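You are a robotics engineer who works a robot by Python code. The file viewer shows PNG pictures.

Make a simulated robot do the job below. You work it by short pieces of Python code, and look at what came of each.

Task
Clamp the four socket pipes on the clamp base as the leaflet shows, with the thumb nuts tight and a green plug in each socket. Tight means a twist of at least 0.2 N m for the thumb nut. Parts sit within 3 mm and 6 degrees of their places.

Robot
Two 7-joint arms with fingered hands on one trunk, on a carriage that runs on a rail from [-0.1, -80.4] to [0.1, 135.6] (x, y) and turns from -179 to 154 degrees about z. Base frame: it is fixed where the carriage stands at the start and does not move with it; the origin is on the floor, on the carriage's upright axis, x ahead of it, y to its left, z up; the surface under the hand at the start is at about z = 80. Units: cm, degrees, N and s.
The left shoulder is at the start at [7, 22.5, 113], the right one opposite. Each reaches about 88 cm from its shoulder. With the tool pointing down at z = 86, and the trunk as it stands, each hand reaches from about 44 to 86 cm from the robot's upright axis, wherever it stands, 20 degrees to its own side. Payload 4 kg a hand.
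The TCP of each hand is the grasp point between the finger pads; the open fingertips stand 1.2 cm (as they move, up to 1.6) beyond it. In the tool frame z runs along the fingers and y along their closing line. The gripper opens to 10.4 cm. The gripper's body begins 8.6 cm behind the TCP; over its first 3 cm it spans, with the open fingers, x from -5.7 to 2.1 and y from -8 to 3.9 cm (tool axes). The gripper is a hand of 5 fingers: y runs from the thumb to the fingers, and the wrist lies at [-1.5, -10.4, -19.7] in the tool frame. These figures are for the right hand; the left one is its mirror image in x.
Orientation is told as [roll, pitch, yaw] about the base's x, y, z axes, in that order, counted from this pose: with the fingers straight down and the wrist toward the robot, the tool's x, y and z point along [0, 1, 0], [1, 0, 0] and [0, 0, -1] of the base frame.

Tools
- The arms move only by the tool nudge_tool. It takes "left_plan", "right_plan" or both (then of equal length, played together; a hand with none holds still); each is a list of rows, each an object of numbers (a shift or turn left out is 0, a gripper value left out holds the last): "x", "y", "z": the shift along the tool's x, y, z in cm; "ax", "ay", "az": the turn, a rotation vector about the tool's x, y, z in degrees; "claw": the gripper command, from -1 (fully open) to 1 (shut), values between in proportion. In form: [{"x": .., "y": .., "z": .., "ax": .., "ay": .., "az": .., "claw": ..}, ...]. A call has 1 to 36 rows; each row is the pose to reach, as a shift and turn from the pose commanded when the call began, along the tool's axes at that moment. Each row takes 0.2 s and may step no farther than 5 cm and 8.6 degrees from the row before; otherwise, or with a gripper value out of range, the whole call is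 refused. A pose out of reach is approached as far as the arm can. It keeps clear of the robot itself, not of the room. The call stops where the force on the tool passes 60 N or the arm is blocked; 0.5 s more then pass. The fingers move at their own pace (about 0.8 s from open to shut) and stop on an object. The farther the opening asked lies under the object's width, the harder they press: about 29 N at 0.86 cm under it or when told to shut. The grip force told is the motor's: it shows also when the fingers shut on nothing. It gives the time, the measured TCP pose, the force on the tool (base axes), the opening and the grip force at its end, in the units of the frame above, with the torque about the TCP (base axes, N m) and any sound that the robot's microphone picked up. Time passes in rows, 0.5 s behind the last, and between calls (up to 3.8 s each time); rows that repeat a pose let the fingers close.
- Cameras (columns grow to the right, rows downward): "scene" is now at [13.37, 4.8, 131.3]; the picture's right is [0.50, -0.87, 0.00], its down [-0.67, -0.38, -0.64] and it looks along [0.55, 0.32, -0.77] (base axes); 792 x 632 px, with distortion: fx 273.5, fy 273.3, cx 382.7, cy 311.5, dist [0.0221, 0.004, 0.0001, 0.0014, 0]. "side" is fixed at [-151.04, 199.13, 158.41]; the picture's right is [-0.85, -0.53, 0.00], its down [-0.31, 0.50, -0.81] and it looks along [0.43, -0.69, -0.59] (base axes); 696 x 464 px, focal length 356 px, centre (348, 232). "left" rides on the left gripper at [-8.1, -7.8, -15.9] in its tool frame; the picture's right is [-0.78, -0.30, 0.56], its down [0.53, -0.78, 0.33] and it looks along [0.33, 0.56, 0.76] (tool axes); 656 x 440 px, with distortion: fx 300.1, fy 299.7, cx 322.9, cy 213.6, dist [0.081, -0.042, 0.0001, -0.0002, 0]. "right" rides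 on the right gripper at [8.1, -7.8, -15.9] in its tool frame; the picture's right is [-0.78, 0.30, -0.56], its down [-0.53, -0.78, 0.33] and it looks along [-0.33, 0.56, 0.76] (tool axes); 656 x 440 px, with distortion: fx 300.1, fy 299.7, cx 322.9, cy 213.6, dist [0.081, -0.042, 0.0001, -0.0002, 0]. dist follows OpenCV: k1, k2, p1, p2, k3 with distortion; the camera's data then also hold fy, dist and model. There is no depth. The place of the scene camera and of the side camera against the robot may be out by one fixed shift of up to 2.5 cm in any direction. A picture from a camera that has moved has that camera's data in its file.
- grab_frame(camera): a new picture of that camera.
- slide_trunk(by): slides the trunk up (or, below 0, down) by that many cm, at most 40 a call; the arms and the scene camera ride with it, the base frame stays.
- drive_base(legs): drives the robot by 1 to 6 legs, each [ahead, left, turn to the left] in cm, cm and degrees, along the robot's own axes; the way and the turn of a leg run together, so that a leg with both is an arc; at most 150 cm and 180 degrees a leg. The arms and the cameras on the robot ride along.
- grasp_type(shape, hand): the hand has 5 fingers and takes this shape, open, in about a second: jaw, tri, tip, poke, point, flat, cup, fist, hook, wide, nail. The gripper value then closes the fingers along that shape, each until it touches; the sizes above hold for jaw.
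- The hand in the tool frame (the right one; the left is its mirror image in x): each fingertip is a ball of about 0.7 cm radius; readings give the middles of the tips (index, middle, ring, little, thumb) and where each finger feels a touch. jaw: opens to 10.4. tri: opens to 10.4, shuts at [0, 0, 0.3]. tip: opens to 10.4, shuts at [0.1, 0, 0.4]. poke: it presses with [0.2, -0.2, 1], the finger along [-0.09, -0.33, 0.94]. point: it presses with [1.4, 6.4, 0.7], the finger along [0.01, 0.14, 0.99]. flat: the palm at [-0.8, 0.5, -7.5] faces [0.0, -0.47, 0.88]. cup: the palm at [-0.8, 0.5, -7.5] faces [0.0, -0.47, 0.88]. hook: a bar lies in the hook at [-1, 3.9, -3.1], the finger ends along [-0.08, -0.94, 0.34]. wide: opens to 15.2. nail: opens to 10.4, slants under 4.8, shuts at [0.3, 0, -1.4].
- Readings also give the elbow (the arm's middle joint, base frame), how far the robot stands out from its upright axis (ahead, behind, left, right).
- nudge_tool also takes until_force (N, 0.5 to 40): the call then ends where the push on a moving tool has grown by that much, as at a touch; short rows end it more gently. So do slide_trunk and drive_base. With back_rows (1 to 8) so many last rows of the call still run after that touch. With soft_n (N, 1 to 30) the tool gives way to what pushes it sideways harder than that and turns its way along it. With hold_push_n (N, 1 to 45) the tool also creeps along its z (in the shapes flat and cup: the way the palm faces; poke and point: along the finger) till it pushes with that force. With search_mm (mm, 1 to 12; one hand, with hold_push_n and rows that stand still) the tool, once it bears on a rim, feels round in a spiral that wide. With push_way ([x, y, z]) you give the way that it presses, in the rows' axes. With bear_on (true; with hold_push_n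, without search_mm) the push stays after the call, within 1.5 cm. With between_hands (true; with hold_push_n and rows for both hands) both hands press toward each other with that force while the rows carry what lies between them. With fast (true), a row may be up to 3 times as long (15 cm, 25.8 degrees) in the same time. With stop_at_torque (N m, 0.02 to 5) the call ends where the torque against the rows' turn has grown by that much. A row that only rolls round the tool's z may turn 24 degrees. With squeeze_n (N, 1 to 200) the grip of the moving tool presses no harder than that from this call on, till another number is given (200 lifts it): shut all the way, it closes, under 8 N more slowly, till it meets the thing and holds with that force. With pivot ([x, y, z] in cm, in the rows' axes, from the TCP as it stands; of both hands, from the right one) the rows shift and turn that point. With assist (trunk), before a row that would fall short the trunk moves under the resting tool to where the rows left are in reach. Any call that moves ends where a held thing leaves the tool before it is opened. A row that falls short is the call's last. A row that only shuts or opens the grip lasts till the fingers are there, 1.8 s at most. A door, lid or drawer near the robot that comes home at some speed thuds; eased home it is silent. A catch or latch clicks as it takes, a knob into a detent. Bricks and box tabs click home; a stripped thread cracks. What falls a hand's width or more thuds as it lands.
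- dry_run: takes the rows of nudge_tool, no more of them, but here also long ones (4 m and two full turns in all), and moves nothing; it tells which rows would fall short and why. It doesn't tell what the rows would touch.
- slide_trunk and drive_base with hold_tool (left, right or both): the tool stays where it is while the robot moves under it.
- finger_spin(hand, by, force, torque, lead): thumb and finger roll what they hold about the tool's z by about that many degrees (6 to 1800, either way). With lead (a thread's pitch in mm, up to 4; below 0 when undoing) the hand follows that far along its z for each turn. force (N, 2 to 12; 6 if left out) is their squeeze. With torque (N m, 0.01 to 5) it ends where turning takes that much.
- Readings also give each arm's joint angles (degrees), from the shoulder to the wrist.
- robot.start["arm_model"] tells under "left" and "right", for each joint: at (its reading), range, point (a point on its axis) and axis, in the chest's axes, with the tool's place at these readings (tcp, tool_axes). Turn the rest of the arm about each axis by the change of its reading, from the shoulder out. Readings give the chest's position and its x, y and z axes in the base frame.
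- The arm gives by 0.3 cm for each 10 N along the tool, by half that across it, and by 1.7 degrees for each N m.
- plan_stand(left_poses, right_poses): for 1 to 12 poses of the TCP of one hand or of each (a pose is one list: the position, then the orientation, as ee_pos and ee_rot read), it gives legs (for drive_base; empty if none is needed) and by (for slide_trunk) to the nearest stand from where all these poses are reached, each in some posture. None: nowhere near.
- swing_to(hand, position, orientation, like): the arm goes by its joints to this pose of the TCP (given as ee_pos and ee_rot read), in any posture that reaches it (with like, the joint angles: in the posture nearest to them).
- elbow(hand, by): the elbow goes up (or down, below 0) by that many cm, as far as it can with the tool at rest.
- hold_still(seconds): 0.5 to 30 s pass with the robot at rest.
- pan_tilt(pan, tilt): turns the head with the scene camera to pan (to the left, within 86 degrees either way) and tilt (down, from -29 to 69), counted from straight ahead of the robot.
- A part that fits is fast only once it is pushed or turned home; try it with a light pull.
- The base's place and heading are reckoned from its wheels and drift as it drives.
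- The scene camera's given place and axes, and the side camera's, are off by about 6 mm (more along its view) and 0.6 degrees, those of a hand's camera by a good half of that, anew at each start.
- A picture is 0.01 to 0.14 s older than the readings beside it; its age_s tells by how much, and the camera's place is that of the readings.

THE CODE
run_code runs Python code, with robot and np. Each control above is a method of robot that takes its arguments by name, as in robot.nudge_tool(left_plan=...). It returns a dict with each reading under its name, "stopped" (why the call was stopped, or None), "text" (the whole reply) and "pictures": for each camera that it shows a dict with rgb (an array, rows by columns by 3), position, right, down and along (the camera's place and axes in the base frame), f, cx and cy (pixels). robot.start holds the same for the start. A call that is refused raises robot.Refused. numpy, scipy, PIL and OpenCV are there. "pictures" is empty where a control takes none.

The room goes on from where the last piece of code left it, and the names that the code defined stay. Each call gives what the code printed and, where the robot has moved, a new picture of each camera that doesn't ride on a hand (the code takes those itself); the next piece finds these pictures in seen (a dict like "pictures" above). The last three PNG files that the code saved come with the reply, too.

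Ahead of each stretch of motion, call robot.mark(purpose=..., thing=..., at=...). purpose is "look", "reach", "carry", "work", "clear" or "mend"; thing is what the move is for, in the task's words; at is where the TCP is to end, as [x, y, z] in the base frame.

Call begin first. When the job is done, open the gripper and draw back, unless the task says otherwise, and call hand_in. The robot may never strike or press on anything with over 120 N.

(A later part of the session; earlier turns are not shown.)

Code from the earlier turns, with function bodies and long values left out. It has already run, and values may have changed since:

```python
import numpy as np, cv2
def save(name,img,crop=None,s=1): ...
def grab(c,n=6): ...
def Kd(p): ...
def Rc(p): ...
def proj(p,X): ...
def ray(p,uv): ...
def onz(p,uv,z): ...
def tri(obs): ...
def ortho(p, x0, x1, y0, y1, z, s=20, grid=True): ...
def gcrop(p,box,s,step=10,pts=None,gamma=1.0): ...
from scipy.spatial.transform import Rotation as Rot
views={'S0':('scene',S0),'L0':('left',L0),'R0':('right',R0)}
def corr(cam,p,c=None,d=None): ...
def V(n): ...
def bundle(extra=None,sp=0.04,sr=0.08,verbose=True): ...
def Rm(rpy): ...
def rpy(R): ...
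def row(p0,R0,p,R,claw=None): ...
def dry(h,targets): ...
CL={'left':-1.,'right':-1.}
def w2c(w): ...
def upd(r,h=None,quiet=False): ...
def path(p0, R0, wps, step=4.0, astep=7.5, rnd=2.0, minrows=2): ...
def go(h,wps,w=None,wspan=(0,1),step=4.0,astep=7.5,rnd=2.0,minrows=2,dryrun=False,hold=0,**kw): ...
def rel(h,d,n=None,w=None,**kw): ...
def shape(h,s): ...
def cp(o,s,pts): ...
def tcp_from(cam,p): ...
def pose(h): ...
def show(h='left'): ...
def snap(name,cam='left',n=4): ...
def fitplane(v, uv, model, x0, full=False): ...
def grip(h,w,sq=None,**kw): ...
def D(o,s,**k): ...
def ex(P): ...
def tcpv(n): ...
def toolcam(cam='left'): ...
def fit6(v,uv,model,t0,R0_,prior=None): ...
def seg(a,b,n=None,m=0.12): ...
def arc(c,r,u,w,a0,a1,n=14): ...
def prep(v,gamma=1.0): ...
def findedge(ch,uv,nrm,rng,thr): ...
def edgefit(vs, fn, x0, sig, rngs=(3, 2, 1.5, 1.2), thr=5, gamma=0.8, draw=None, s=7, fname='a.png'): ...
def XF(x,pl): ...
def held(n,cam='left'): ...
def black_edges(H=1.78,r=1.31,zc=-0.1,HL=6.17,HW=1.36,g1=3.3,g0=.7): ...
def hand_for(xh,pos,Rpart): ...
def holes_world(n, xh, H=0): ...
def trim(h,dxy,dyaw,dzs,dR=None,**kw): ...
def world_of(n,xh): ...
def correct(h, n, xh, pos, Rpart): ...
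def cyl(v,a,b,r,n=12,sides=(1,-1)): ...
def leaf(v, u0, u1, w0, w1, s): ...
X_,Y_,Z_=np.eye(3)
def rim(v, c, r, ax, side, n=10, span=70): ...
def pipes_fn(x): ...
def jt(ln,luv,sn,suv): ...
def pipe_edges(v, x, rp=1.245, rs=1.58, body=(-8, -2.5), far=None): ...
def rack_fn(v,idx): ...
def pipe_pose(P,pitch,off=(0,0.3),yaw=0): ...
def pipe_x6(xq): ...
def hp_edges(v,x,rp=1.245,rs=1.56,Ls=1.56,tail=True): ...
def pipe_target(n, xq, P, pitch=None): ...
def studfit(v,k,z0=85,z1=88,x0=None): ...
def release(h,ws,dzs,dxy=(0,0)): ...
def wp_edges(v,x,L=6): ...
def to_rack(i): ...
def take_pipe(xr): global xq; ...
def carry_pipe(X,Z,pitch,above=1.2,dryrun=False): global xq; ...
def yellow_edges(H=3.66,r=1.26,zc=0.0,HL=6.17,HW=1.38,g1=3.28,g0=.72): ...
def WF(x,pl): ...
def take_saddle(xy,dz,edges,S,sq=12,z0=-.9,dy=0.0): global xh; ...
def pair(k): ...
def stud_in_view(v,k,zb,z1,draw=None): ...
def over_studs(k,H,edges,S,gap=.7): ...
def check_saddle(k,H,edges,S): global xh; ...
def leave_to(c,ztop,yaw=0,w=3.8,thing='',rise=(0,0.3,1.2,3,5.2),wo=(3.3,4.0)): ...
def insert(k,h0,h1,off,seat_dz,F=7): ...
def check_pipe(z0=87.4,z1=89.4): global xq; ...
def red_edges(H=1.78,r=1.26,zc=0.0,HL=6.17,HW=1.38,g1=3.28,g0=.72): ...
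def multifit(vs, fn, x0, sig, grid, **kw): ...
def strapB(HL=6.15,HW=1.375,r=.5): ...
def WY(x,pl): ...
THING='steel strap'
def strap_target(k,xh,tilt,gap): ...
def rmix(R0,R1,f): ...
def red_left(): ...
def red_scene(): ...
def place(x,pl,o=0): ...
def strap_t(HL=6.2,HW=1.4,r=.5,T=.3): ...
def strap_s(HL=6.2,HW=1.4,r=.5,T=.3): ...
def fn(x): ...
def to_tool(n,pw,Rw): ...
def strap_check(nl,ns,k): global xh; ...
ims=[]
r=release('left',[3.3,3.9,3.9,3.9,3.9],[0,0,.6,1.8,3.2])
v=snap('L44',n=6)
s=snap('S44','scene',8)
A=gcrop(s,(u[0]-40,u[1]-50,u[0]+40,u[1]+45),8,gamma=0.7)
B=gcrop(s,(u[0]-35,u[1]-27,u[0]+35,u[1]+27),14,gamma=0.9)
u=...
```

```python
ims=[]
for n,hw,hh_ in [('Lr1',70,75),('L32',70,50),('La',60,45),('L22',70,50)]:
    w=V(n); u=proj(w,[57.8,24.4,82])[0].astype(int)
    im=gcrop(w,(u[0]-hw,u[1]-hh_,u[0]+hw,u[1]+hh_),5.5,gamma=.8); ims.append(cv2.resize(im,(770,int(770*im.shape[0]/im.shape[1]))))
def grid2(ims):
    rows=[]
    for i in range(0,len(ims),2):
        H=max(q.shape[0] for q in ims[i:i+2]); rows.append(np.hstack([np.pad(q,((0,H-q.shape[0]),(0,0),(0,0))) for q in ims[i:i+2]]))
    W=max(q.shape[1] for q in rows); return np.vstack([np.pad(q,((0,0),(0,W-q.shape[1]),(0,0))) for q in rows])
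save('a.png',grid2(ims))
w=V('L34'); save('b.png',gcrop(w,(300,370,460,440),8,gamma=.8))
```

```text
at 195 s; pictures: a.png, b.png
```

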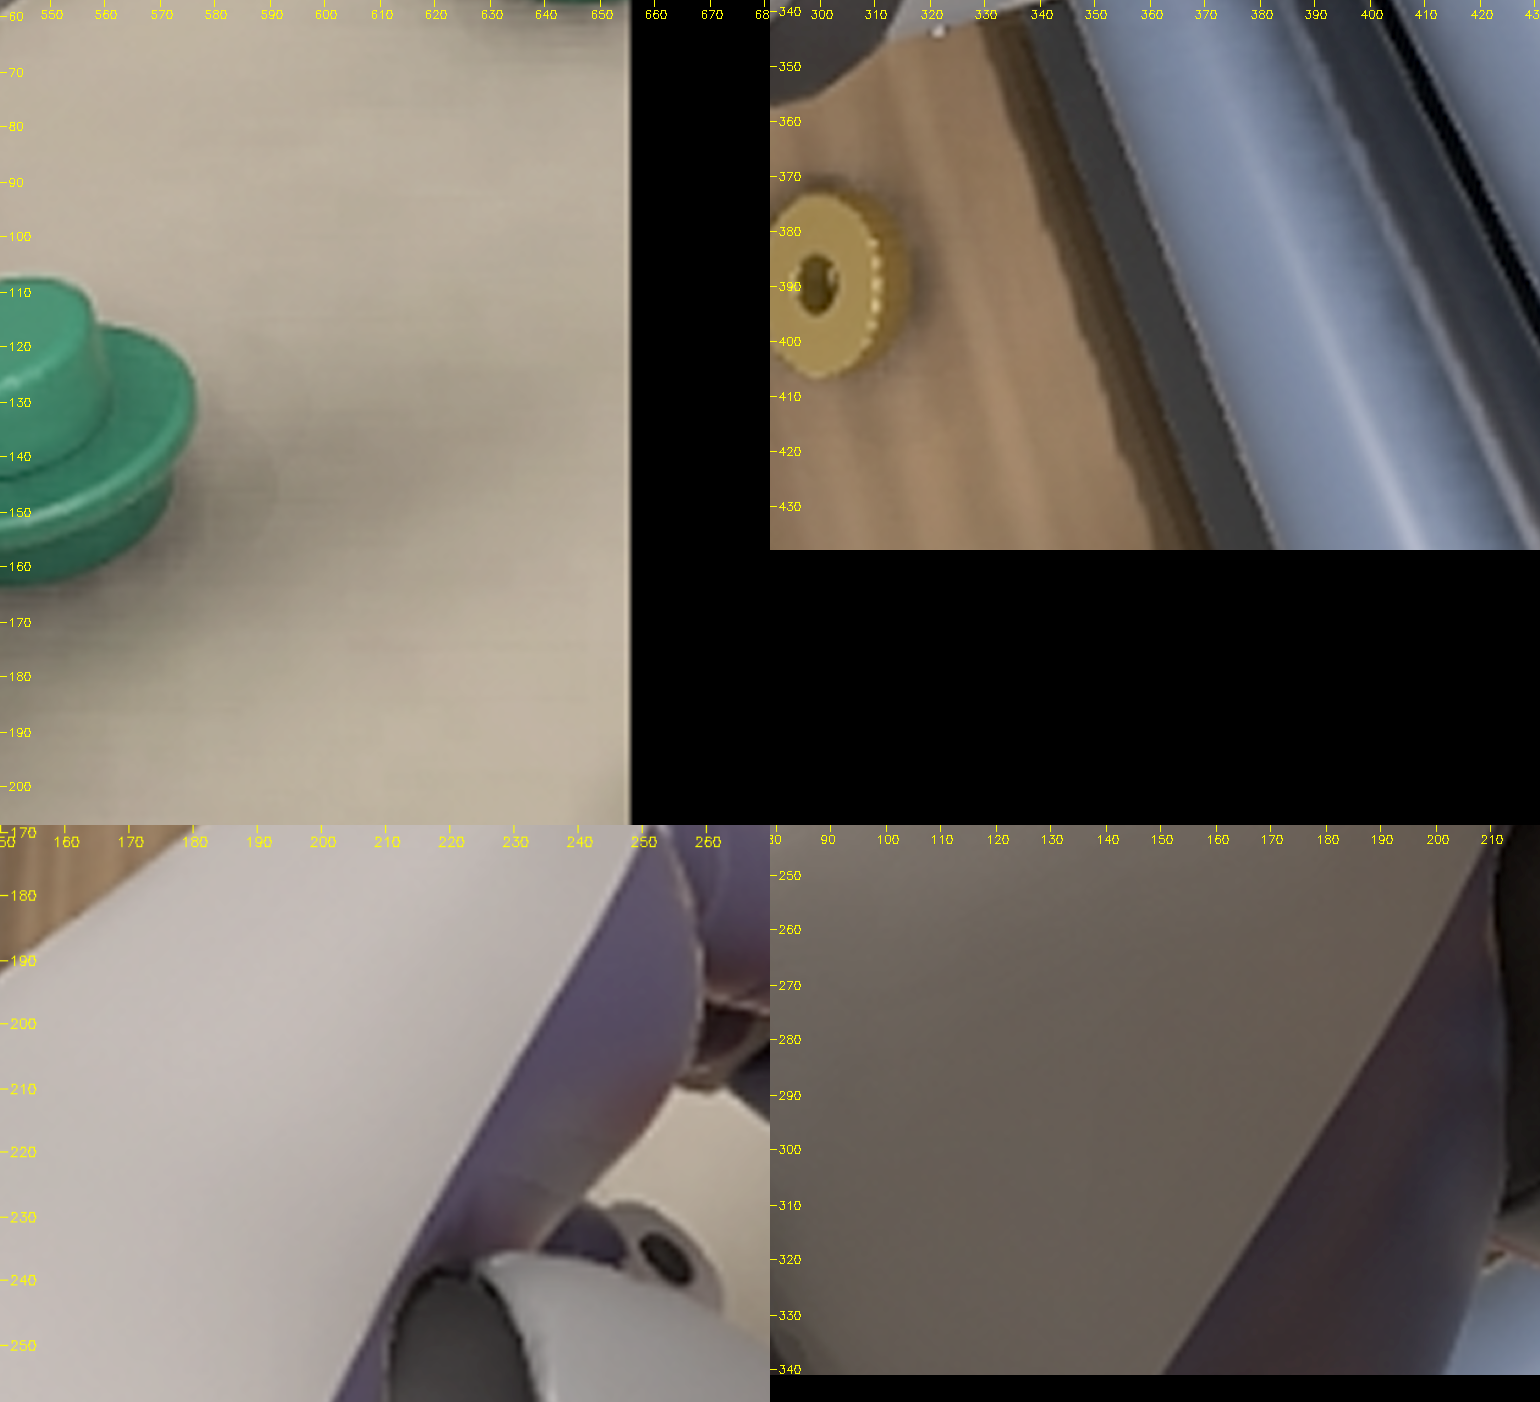

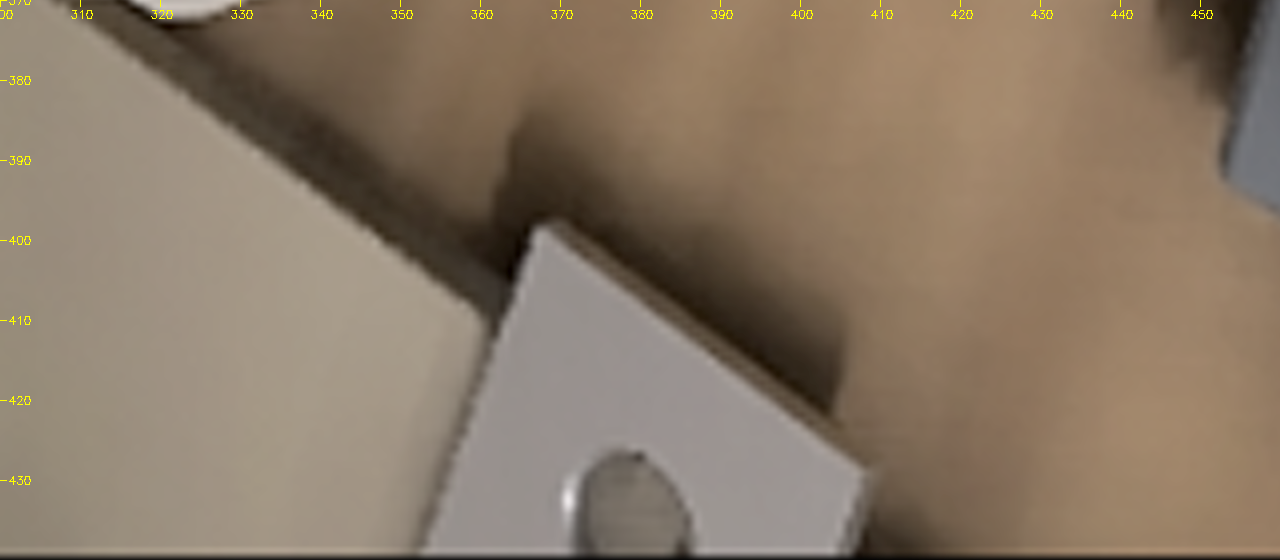

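```python
robot.mark(purpose='reach',thing=THING,at=[57.8,25.3,81.0])
p,R=pose('left'); Rt=Rm([0,0,-1.4])
W=[(p+[.5,2,2.5],rmix(R,Rt,.1)),(np.array([53,12,95.0]),rmix(R,Rt,.6)),(np.array([57.5,24,93.0]),Rt),(np.array([57.8,25.3,87.5]),Rt)]
r=go('left',W,step=3.6,astep=7.5,rnd=3,hold=1)
v=snap('L45',n=8); s=snap('S45','scene',8); show()
save('a.png',v['rgb']); save('b.png',gcrop(v,(240,170,480,370),5.5,gamma=.8))
```

```text
t 198.9 stop: None | pos [57.93, 25.48, 87.48] rot [-0.3, 0.1, -1.4] F [-0.4, 0.2, 0.0] T [0.02, -0.03, 0.0] w 3.82 grip 0.1
settled [57.89 25.31 87.5 ] [-0.21  0.21 -1.44]
at 199 s; pictures: scene, side, a.png, b.png
```

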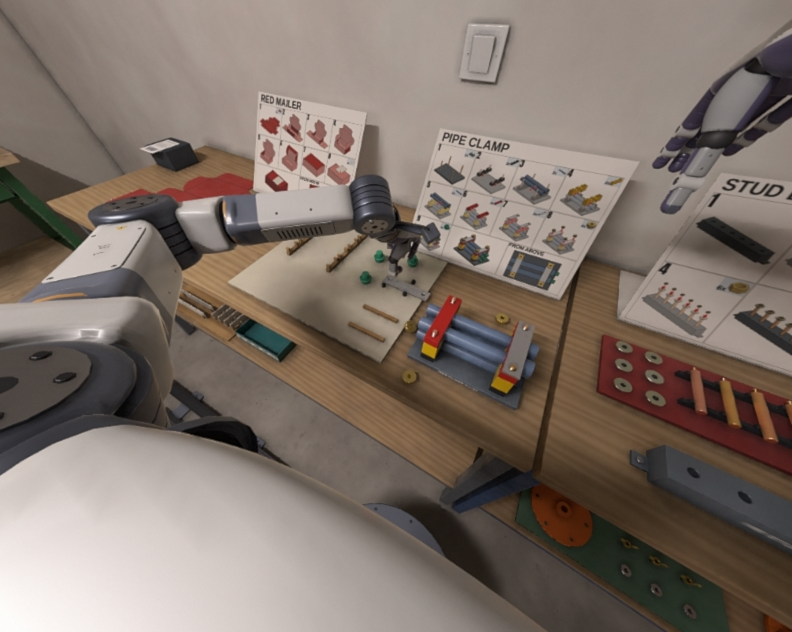

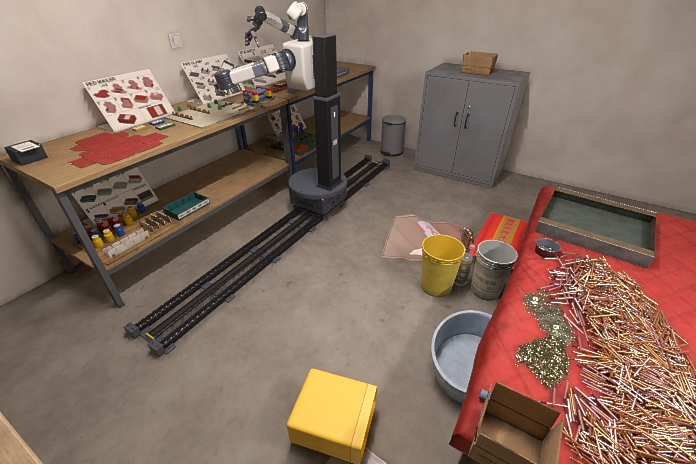

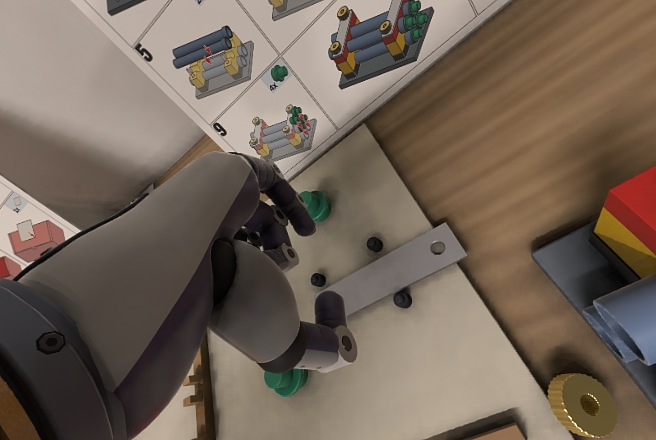

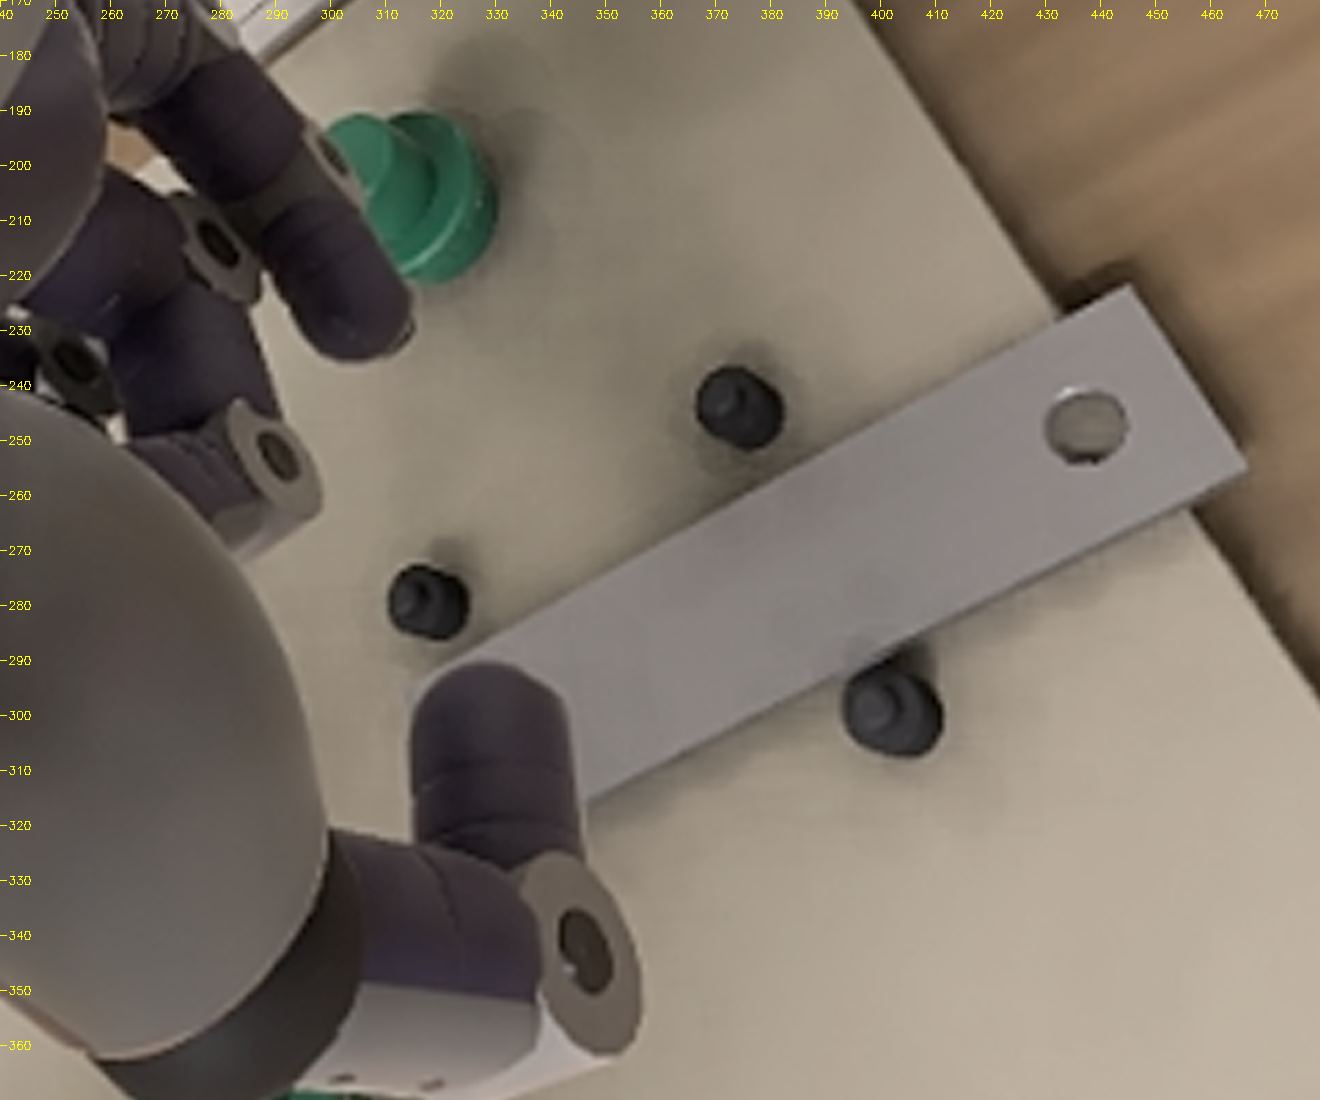

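```python
def strapF(HL=6.2,HW=1.395,r=.5):
    return [seg((-HL,-HW,0),(-HL,HW,0),12),seg((-HL,HW,0),(-.3,HW,0),16),seg((-HL,-HW,0),(4.8,-HW,0),26),arc((-4.8,0,0),r,(1,0,0),(0,1,0),0,340,16),seg((1.4,HW,0),(4.2,HW,0),8)]
def W6(x,pl):
    R=Rot.from_euler('xyz',[x[4],x[5],x[3]],degrees=True).as_matrix(); return [q@R.T+x[:3] for q in pl]
uv=cp((240,170),5.5,[(1130,284),(1248,466),(1086,426)])
print([onz(v,q,81.3) for q in uv])
x0,e=fitplane(v,uv,[(-6.2,-1.395,0),(-6.2,1.395,0),(-4.8,0,0)],[57.8,24.4,81.3,88.6]); print(x0,e)
xA=edgefit([v],lambda x:[W6(x,strapF())],[*x0,0,0],[.5,.5,.5,2,1,.5],rngs=(4,3,2,1.5),draw=(290,200,480,340),s=7)
for nm,q in dict(FRpeg=(722,400),NRpeg=(872,702),FLpeg=(408,598)).items():
    uvq=cp((240,170),5.5,[q])[0]; print(nm,[np.round(onz(v,uvq,z),2) for z in (81.8,82.2)])
u=proj(s,[57.8,24.4,82])[0].astype(int); save('b.png',gcrop(s,(u[0]-35,u[1]-35,u[0]+35,u[1]+27),14,gamma=0.8,pts=proj(s,np.vstack(W6(xA,[np.array([[a_,b_,0] for a_ in(-6.2,6.2) for b_ in(-1.4,1.4)]+[[-4.8,0,0],[4.8,0,0]])])))))
```

```text
[array([[59.09, 18.11, 81.3 ]]), array([[56.31, 18.22, 81.3 ]]), array([[57.72, 19.56, 81.3 ]])]
[57.94 24.36 81.22 87.94] 0.13092386710620152
fit [57.84 24.35 81.51 87.97 -0.19 -0.11] sd [0.04 0.01 0.12 0.16 0.86 0.45] n 78 med px 0.09
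FRpeg [array([[60.55, 23.65, 81.8 ]]), array([[60.36, 23.53, 82.2 ]])]
NRpeg [array([[55.8 , 23.66, 81.8 ]]), array([[55.69, 23.55, 82.2 ]])]
FLpeg [array([[60.57, 29.69, 81.8 ]]), array([[60.37, 29.47, 82.2 ]])]
at 199 s; pictures: a.png, b.png
```

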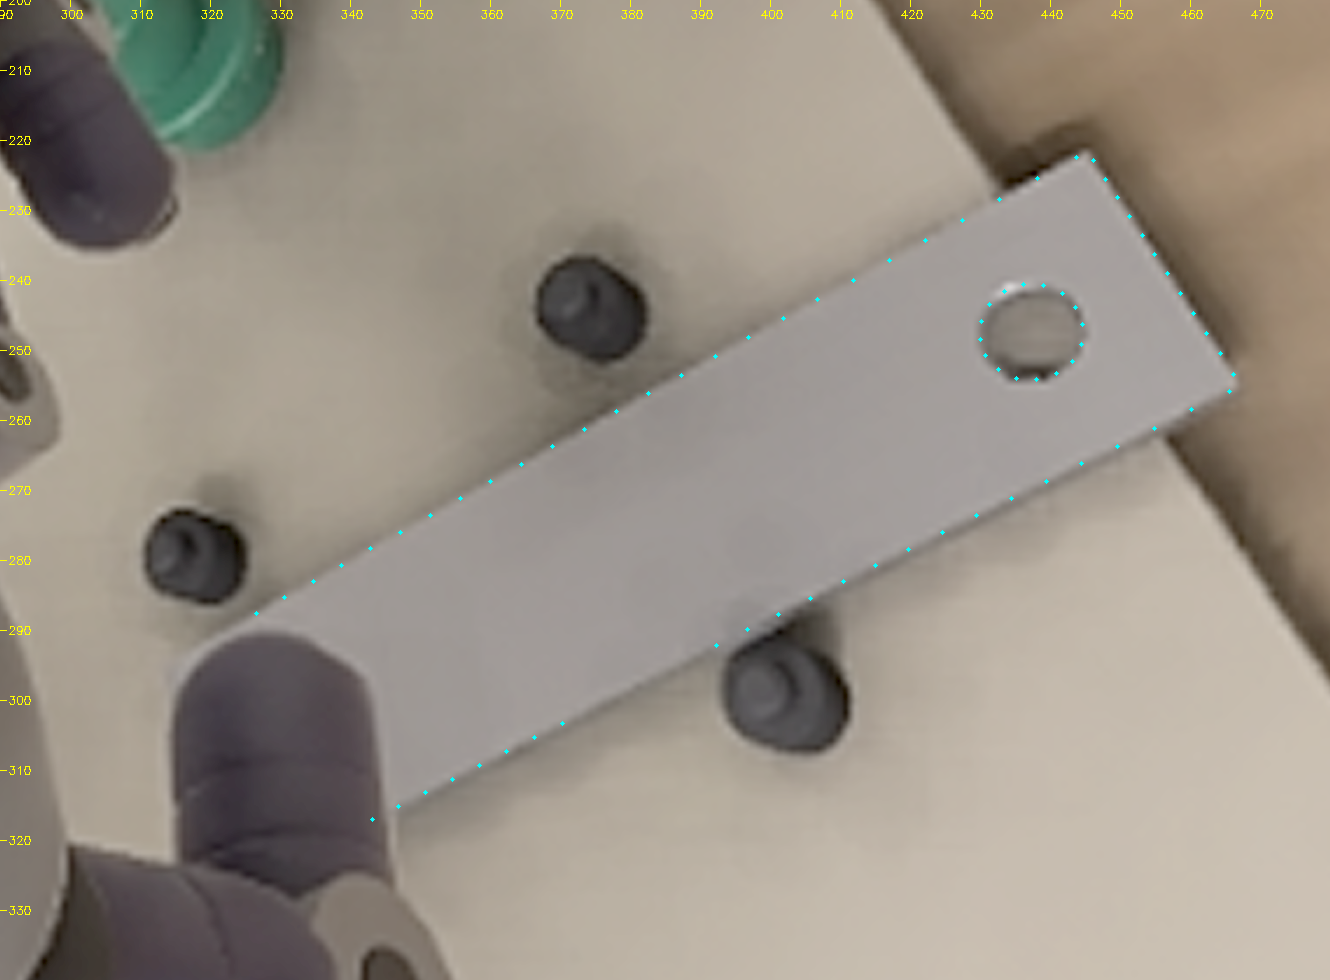

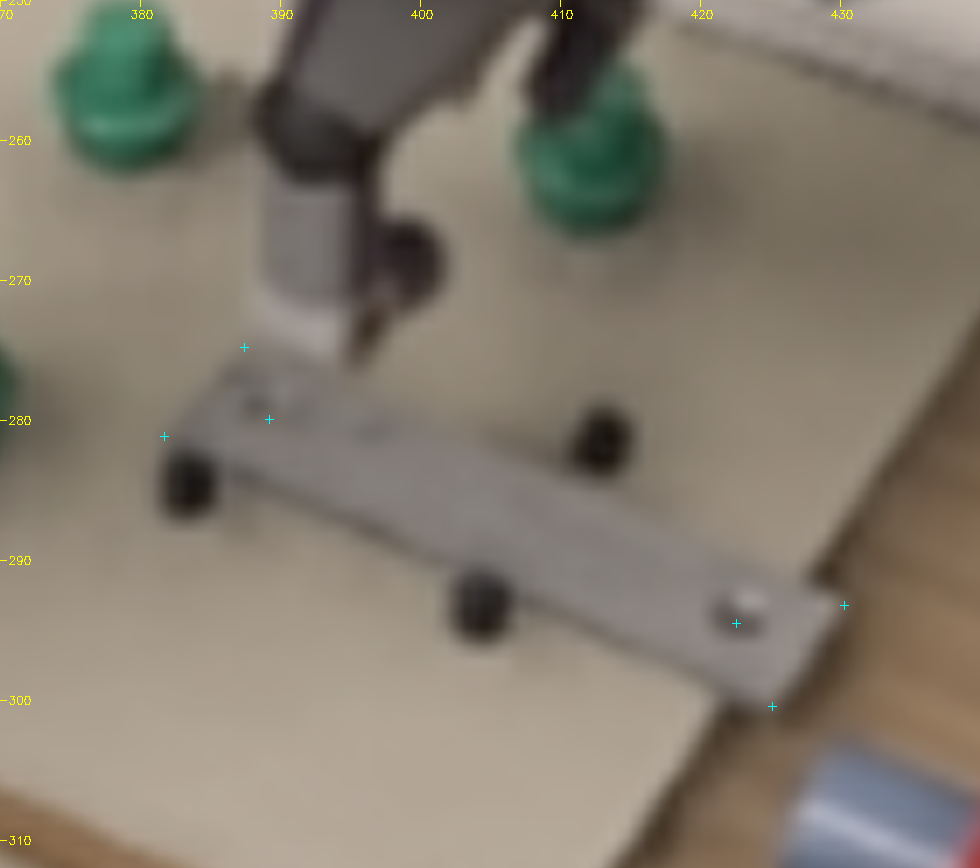

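```python
p,R=pose('left')
r=trim('left',[57.9-p[0],25.3-p[1]],-.6,[z-p[2] for z in [86.3,85.0,83.7,82.6,81.8,81.2,80.75]],until_force=4)
print(r.get('left_touch'))
v=snap('L46',n=6); show()
x=edgefit([v],lambda x:[W6(x,strapF()[:2]+strapF()[3:4]+[seg((-6.2,-1.395,0),(-1,-1.395,0),14)])],xA,[.5,.5,.3,2,.3,.3],rngs=(5,3,2,1.5),draw=(250,130,500,340),s=5)
p,R=tcpv('L46'); print(R.T@(x[:3]-p))
```

```text
t 202.0 stop: None | pos [57.98, 25.25, 80.65] rot [-0.3, 0.0, -1.9] F [-0.1, 0.1, 0.0] T [-0.02, -0.03, -0.01] w 3.82 grip 0.0
None
settled [57.77 25.28 80.61] [-0.27  0.22 -1.83]
fit [57.78 24.33 81.48 88.09 -0.19 -0.11] sd [0.03 0.01 0.05 0.18 0.28 0.27] n 56 med px 0.07
[-0.96  0.04 -0.86]
at 202 s; pictures: scene, side, a.png
```

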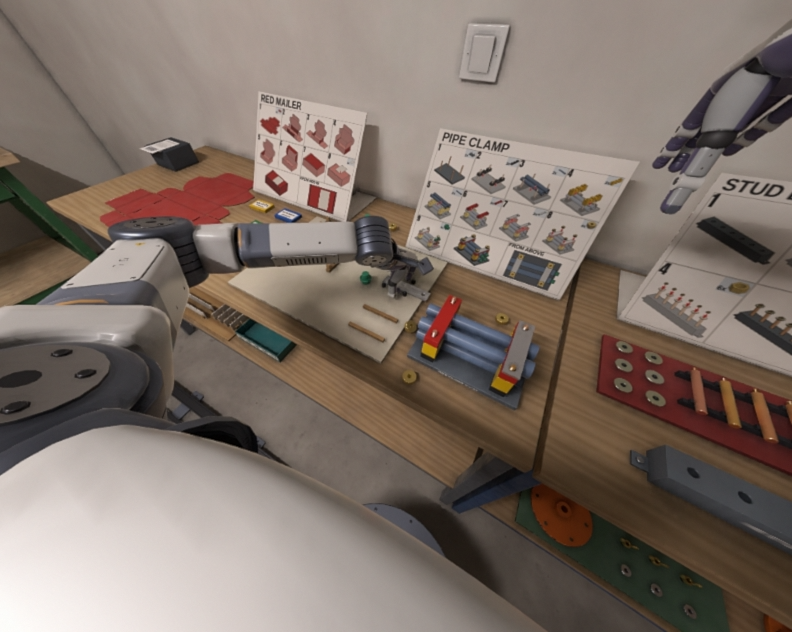

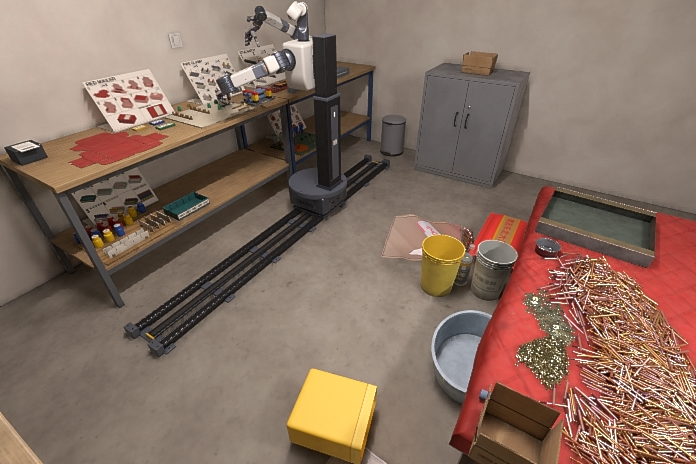

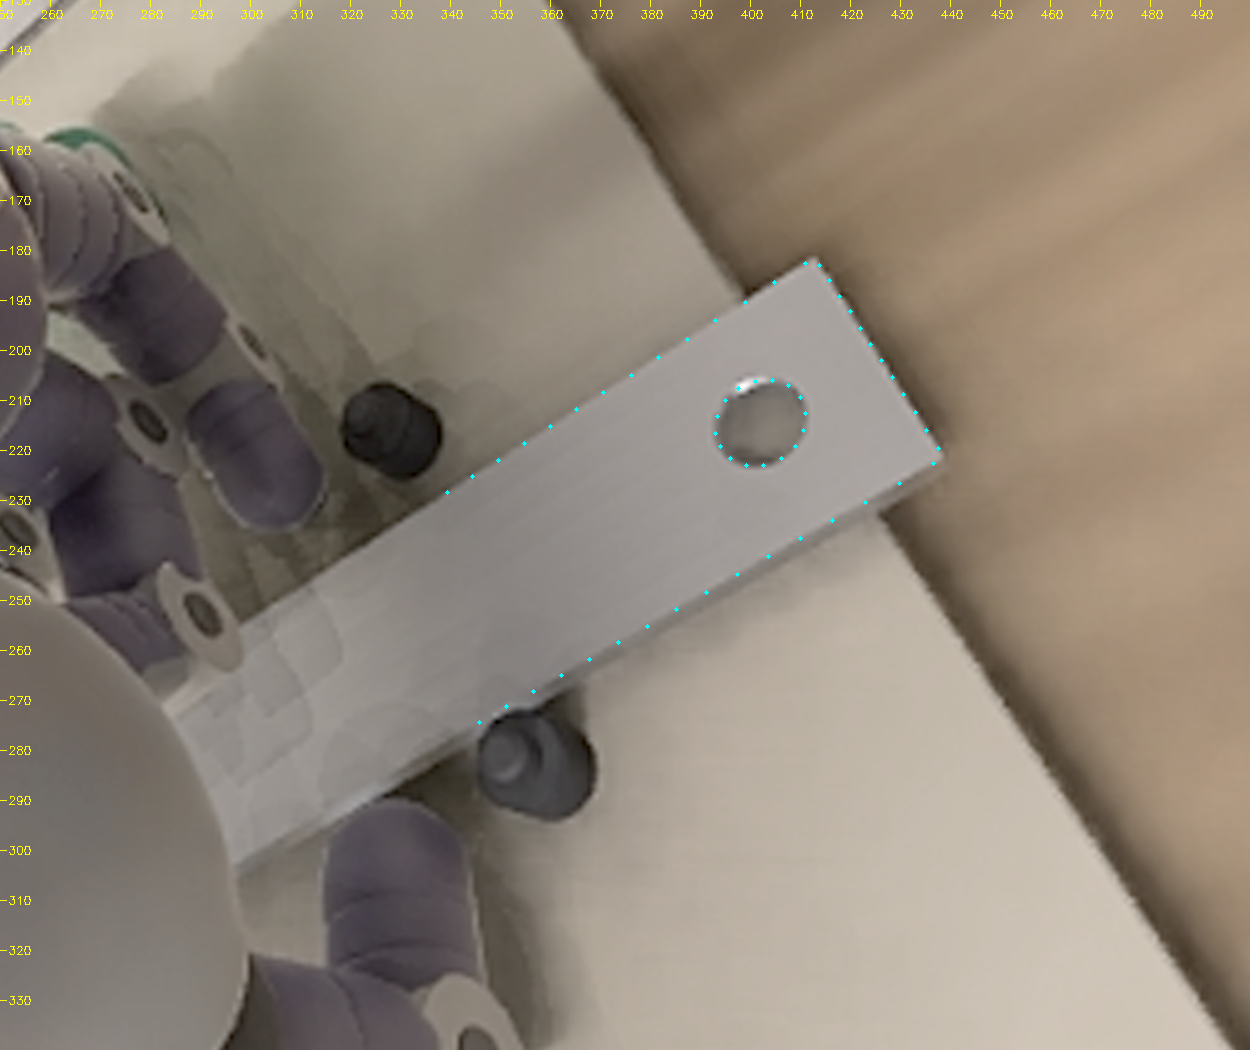

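```python
r=upd(robot.nudge_tool(left_plan=[{}]*8,hold_push_n=3),'left'); print(r['left_mean force'],r.get('left_touch'))
if r.get('left_touch') and any(r['left_touch']):
    r=upd(robot.nudge_tool(left_plan=[dict(claw=1)],hold_push_n=3,squeeze_n=5),'left'); CL['left']=1.
    print(r.get('left_touch'),r['left_fingertips'])
v=snap('L47',n=6); show()
x=edgefit([v],lambda x:[W6(x,strapF()[:2]+strapF()[3:4]+[seg((-6.2,-1.395,0),(-1,-1.395,0),14)])],xA,[.5,.5,.3,2,3,.3],rngs=(5,3,2,1.5),draw=(250,130,500,340),s=5)
p,R=tcpv('L47'); print(R.T@(x[:3]-p))
```

```text
t 203.7 stop: None | pos [57.93, 25.38, 80.16] rot [-0.3, 0.0, -1.9] F [-0.8, 0.1, 3.4] T [0.0, -0.07, 0.02] w 3.87 grip 0.1
[0.17, -0.15, 1.32] [[-0.54, 2.34, -0.78], None, None, None, None]
t 204.4 stop: None | pos [57.98, 25.42, 80.08] rot [-0.3, 0.0, -1.8] F [0.8, 0.0, 2.6] T [-0.03, -0.01, -0.01] w 2.93 grip 0.1
[[-0.53, 1.55, -0.7], None, None, None, [0.01, -2.14, -0.68]] [[-0.18, 2.0, -1.36], [0.95, -0.43, -4.69], [2.55, -0.67, -5.47], [3.64, -0.75, -6.22], [-0.25, -2.1, -1.53]]
settled [57.87 25.38 80.24] [-0.25 -0.11 -1.88]
fit [57.79 24.39 81.53 88.03 -0.13 -0.11] sd [0.05 0.01 0.09 0.19 0.75 0.28] n 56 med px 0.10
[-1.   -0.04 -1.28]
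at 204 s; pictures: scene, side, a.png
```

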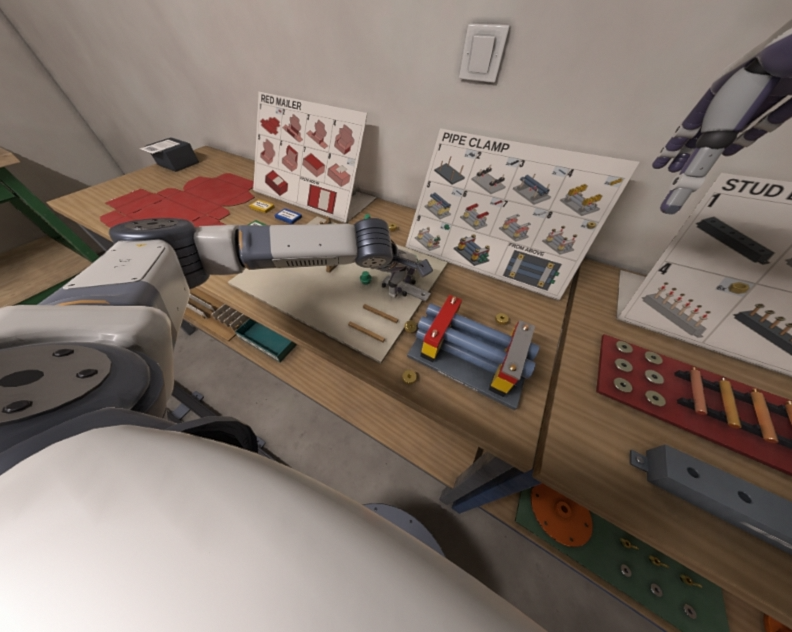

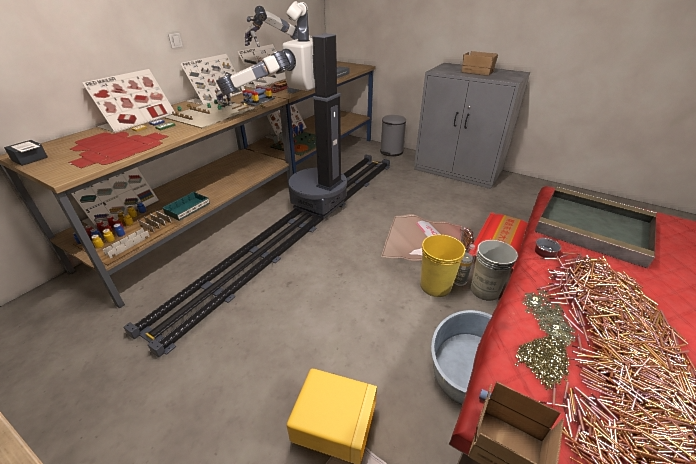

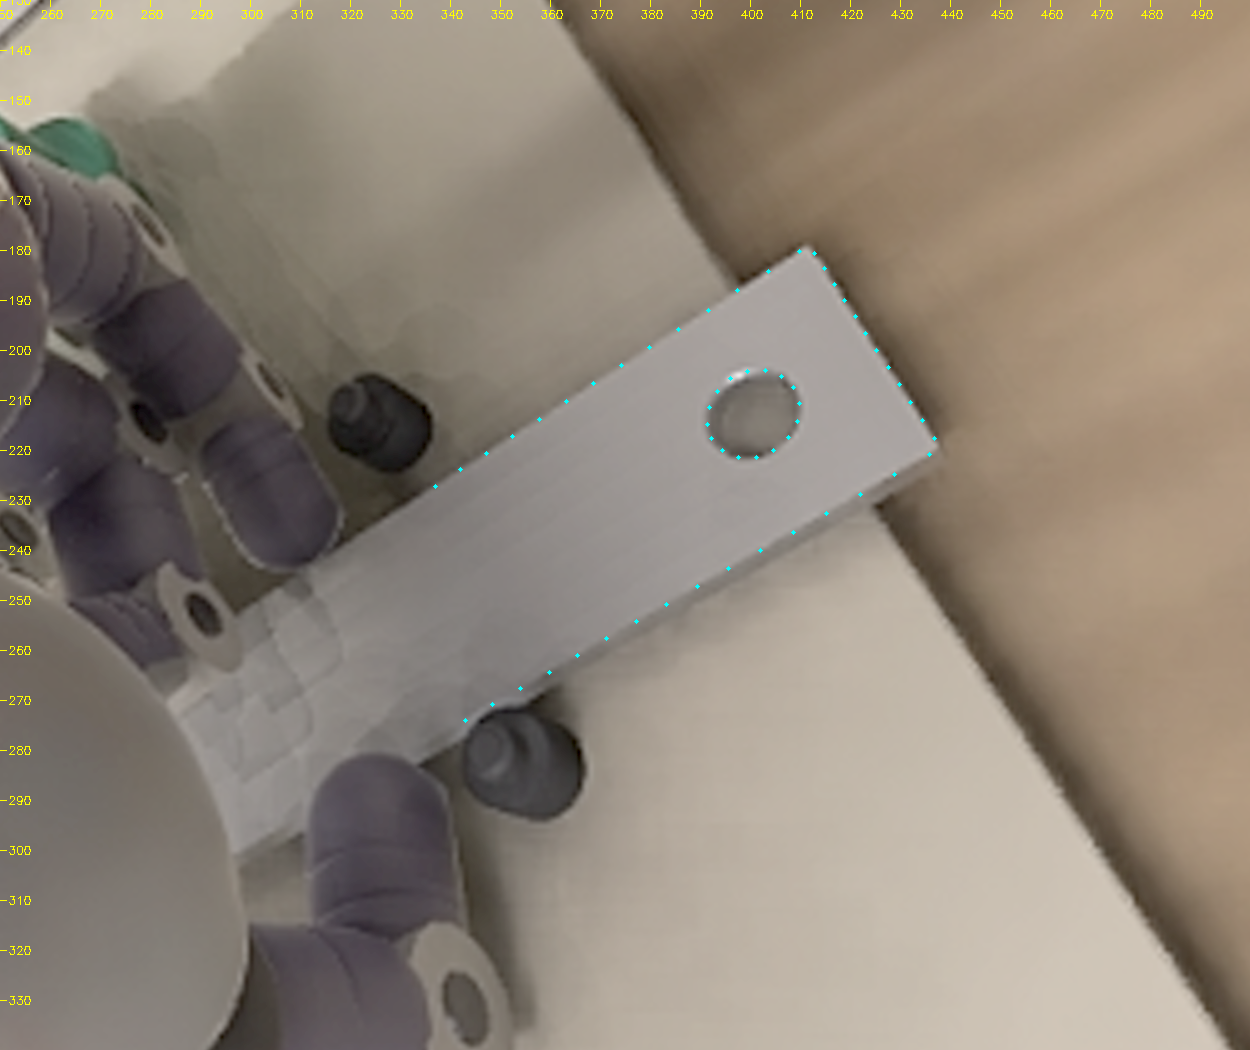

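```python
r=upd(robot.nudge_tool(left_plan=[dict(claw=1)]*4,hold_push_n=2.5,squeeze_n=5),'left')
print(r.get('left_touch'),r['left_fingertips'])
v=snap('L48',n=6); show()
x=edgefit([v],lambda x:[W6(x,strapF()[:2]+strapF()[3:4]+[seg((-6.2,-1.395,0),(-1,-1.395,0),14)])],xA,[.5,.5,.3,2,3,.3],rngs=(5,3,2,1.5),draw=(250,130,500,340),s=5)
p,R=tcpv('L48'); print(R.T@(x[:3]-p))
```

```text
t 205.6 stop: None | pos [57.86, 25.35, 80.26] rot [-0.3, 0.1, -1.9] F [-0.3, 0.4, 3.4] T [0.01, 0.03, -0.06] w 2.32 grip 4.7
[[-0.08, 1.32, -0.89], None, None, None, [-0.07, -1.49, -0.95]] [[-0.15, 1.88, -1.4], [0.93, -0.41, -5.5], [2.52, -0.7, -6.23], [3.67, -0.65, -6.81], [-0.25, -2.1, -1.53]]
settled [57.79 25.32 80.31] [-0.28  0.12 -1.88]
fit [57.67 24.3  81.6  88.66  0.08 -0.11] sd [0.05 0.01 0.09 0.19 0.72 0.27] n 56 med px 0.08
[-1.03 -0.08 -1.28]
at 206 s; pictures: scene, side, a.png
```

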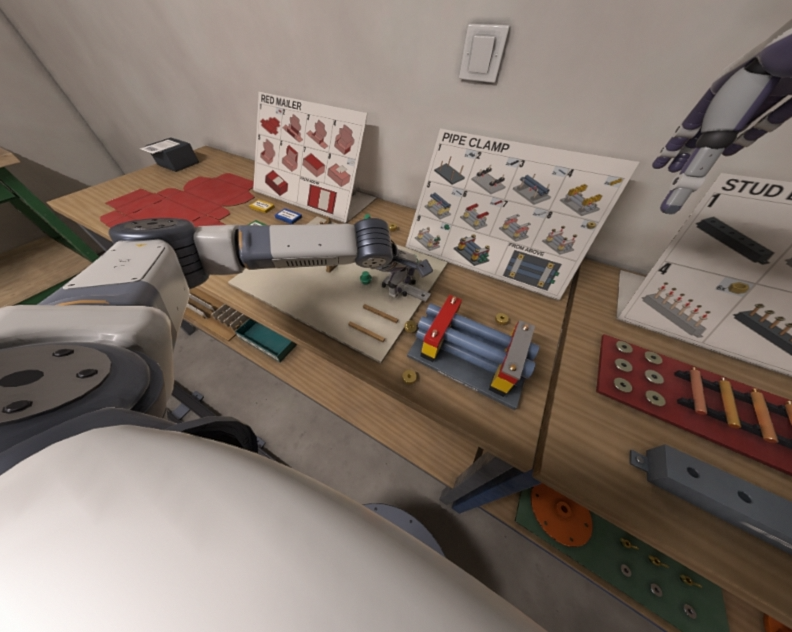

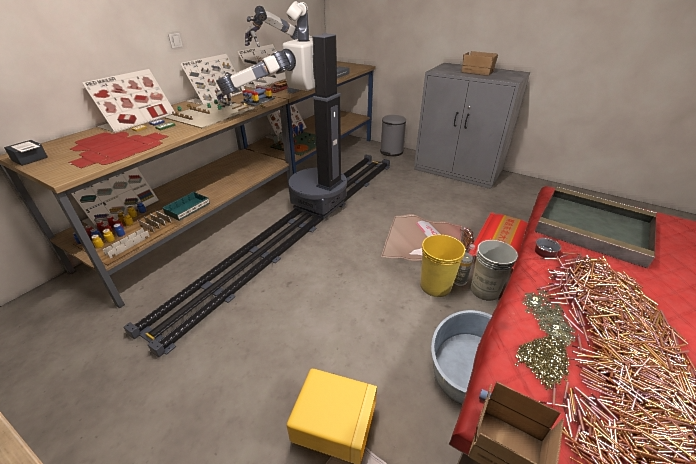

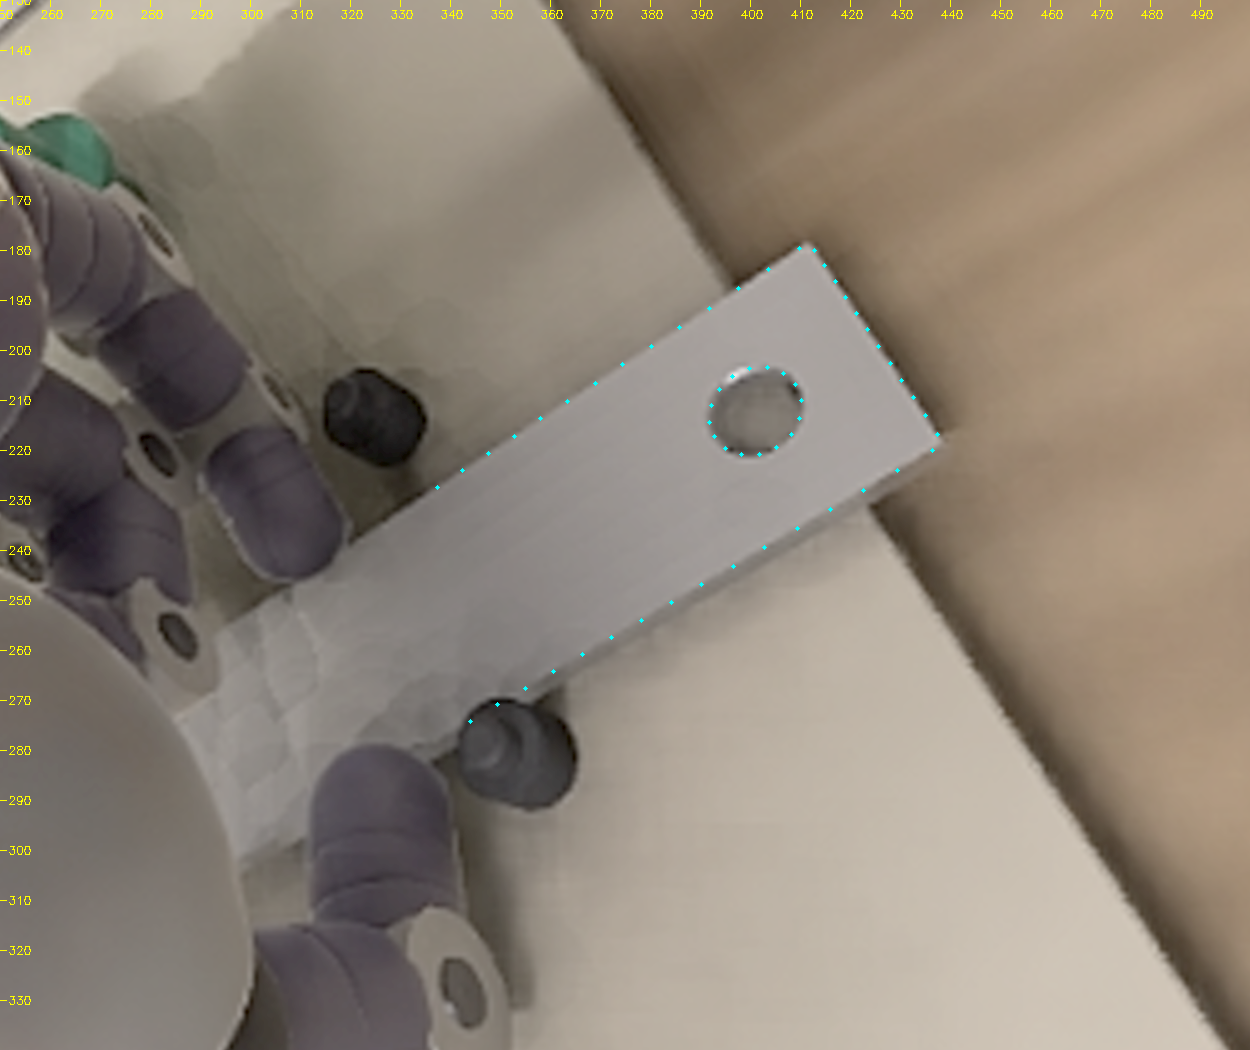

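```python
robot.mark(purpose='carry',thing=THING,at=[48.6,11.2,88.6])
r=trim('left',[0,0],0,[.8,1.6,2.4,3.2,4.0,4.8,5.7,6.7])
print(r.get('left_touch'),r['left_fingertips']); v=snap('L49',n=6); show()
t=held('L49'); S_=(6.2,1.395,.51,.37)
def piv(th,d=.95):  # strap hanging at angle th about the nails
    return np.array([-d*np.cos(np.radians(th))-.1,-.13,-.95+d*np.sin(np.radians(th)),0,th,0])
best=None
xh=multifit([t],lambda x:[XF(np.r_[piv(x[4])[:3]+x[:3],x[3:]],strap_t(*S_)[:4])],[0,0,0,0,33,0],[.3,.3,.2,3,6,3],[(4,np.arange(-33,40,1.)),(0,np.arange(-.3,.31,.15)),(2,[-.15,0,.15])],draw=(250,130,500,340),s=5)
xh=np.r_[piv(xh[4])[:3]+xh[:3],xh[3:]]; print(xh)
s=snap('S49','scene',8); u=proj(s,[58,24,86])[0].astype(int); save('b.png',gcrop(s,(u[0]-40,u[1]-40,u[0]+40,u[1]+40),10,gamma=0.6))
```

```text
t 207.6 stop: None | pos [57.82, 25.41, 86.7] rot [-0.2, 0.2, -1.9] F [0.2, -0.6, -1.5] T [-0.03, -0.01, 0.0] w 2.1 grip 5.4
[[0.18, 1.26, -0.87], None, None, None, [0.21, -1.53, -0.69]] [[-0.26, 1.75, -1.28], [0.91, -0.27, -5.67], [2.47, -0.49, -6.32], [3.8, -0.51, -6.93], [-0.19, -2.01, -1.34]]
settled [57.73 25.4  86.8 ] [-0.21  0.14 -1.96]
fit [-0.01  0.02  0.06  0.55 36.38 -0.75] sd [0.04 0.04 0.1  0.56 0.55 0.31] n 63 med px 0.07
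[-0.88 -0.11 -0.32  0.55 36.38 -0.75]
at 208 s; pictures: scene, side, a.png, b.png
```

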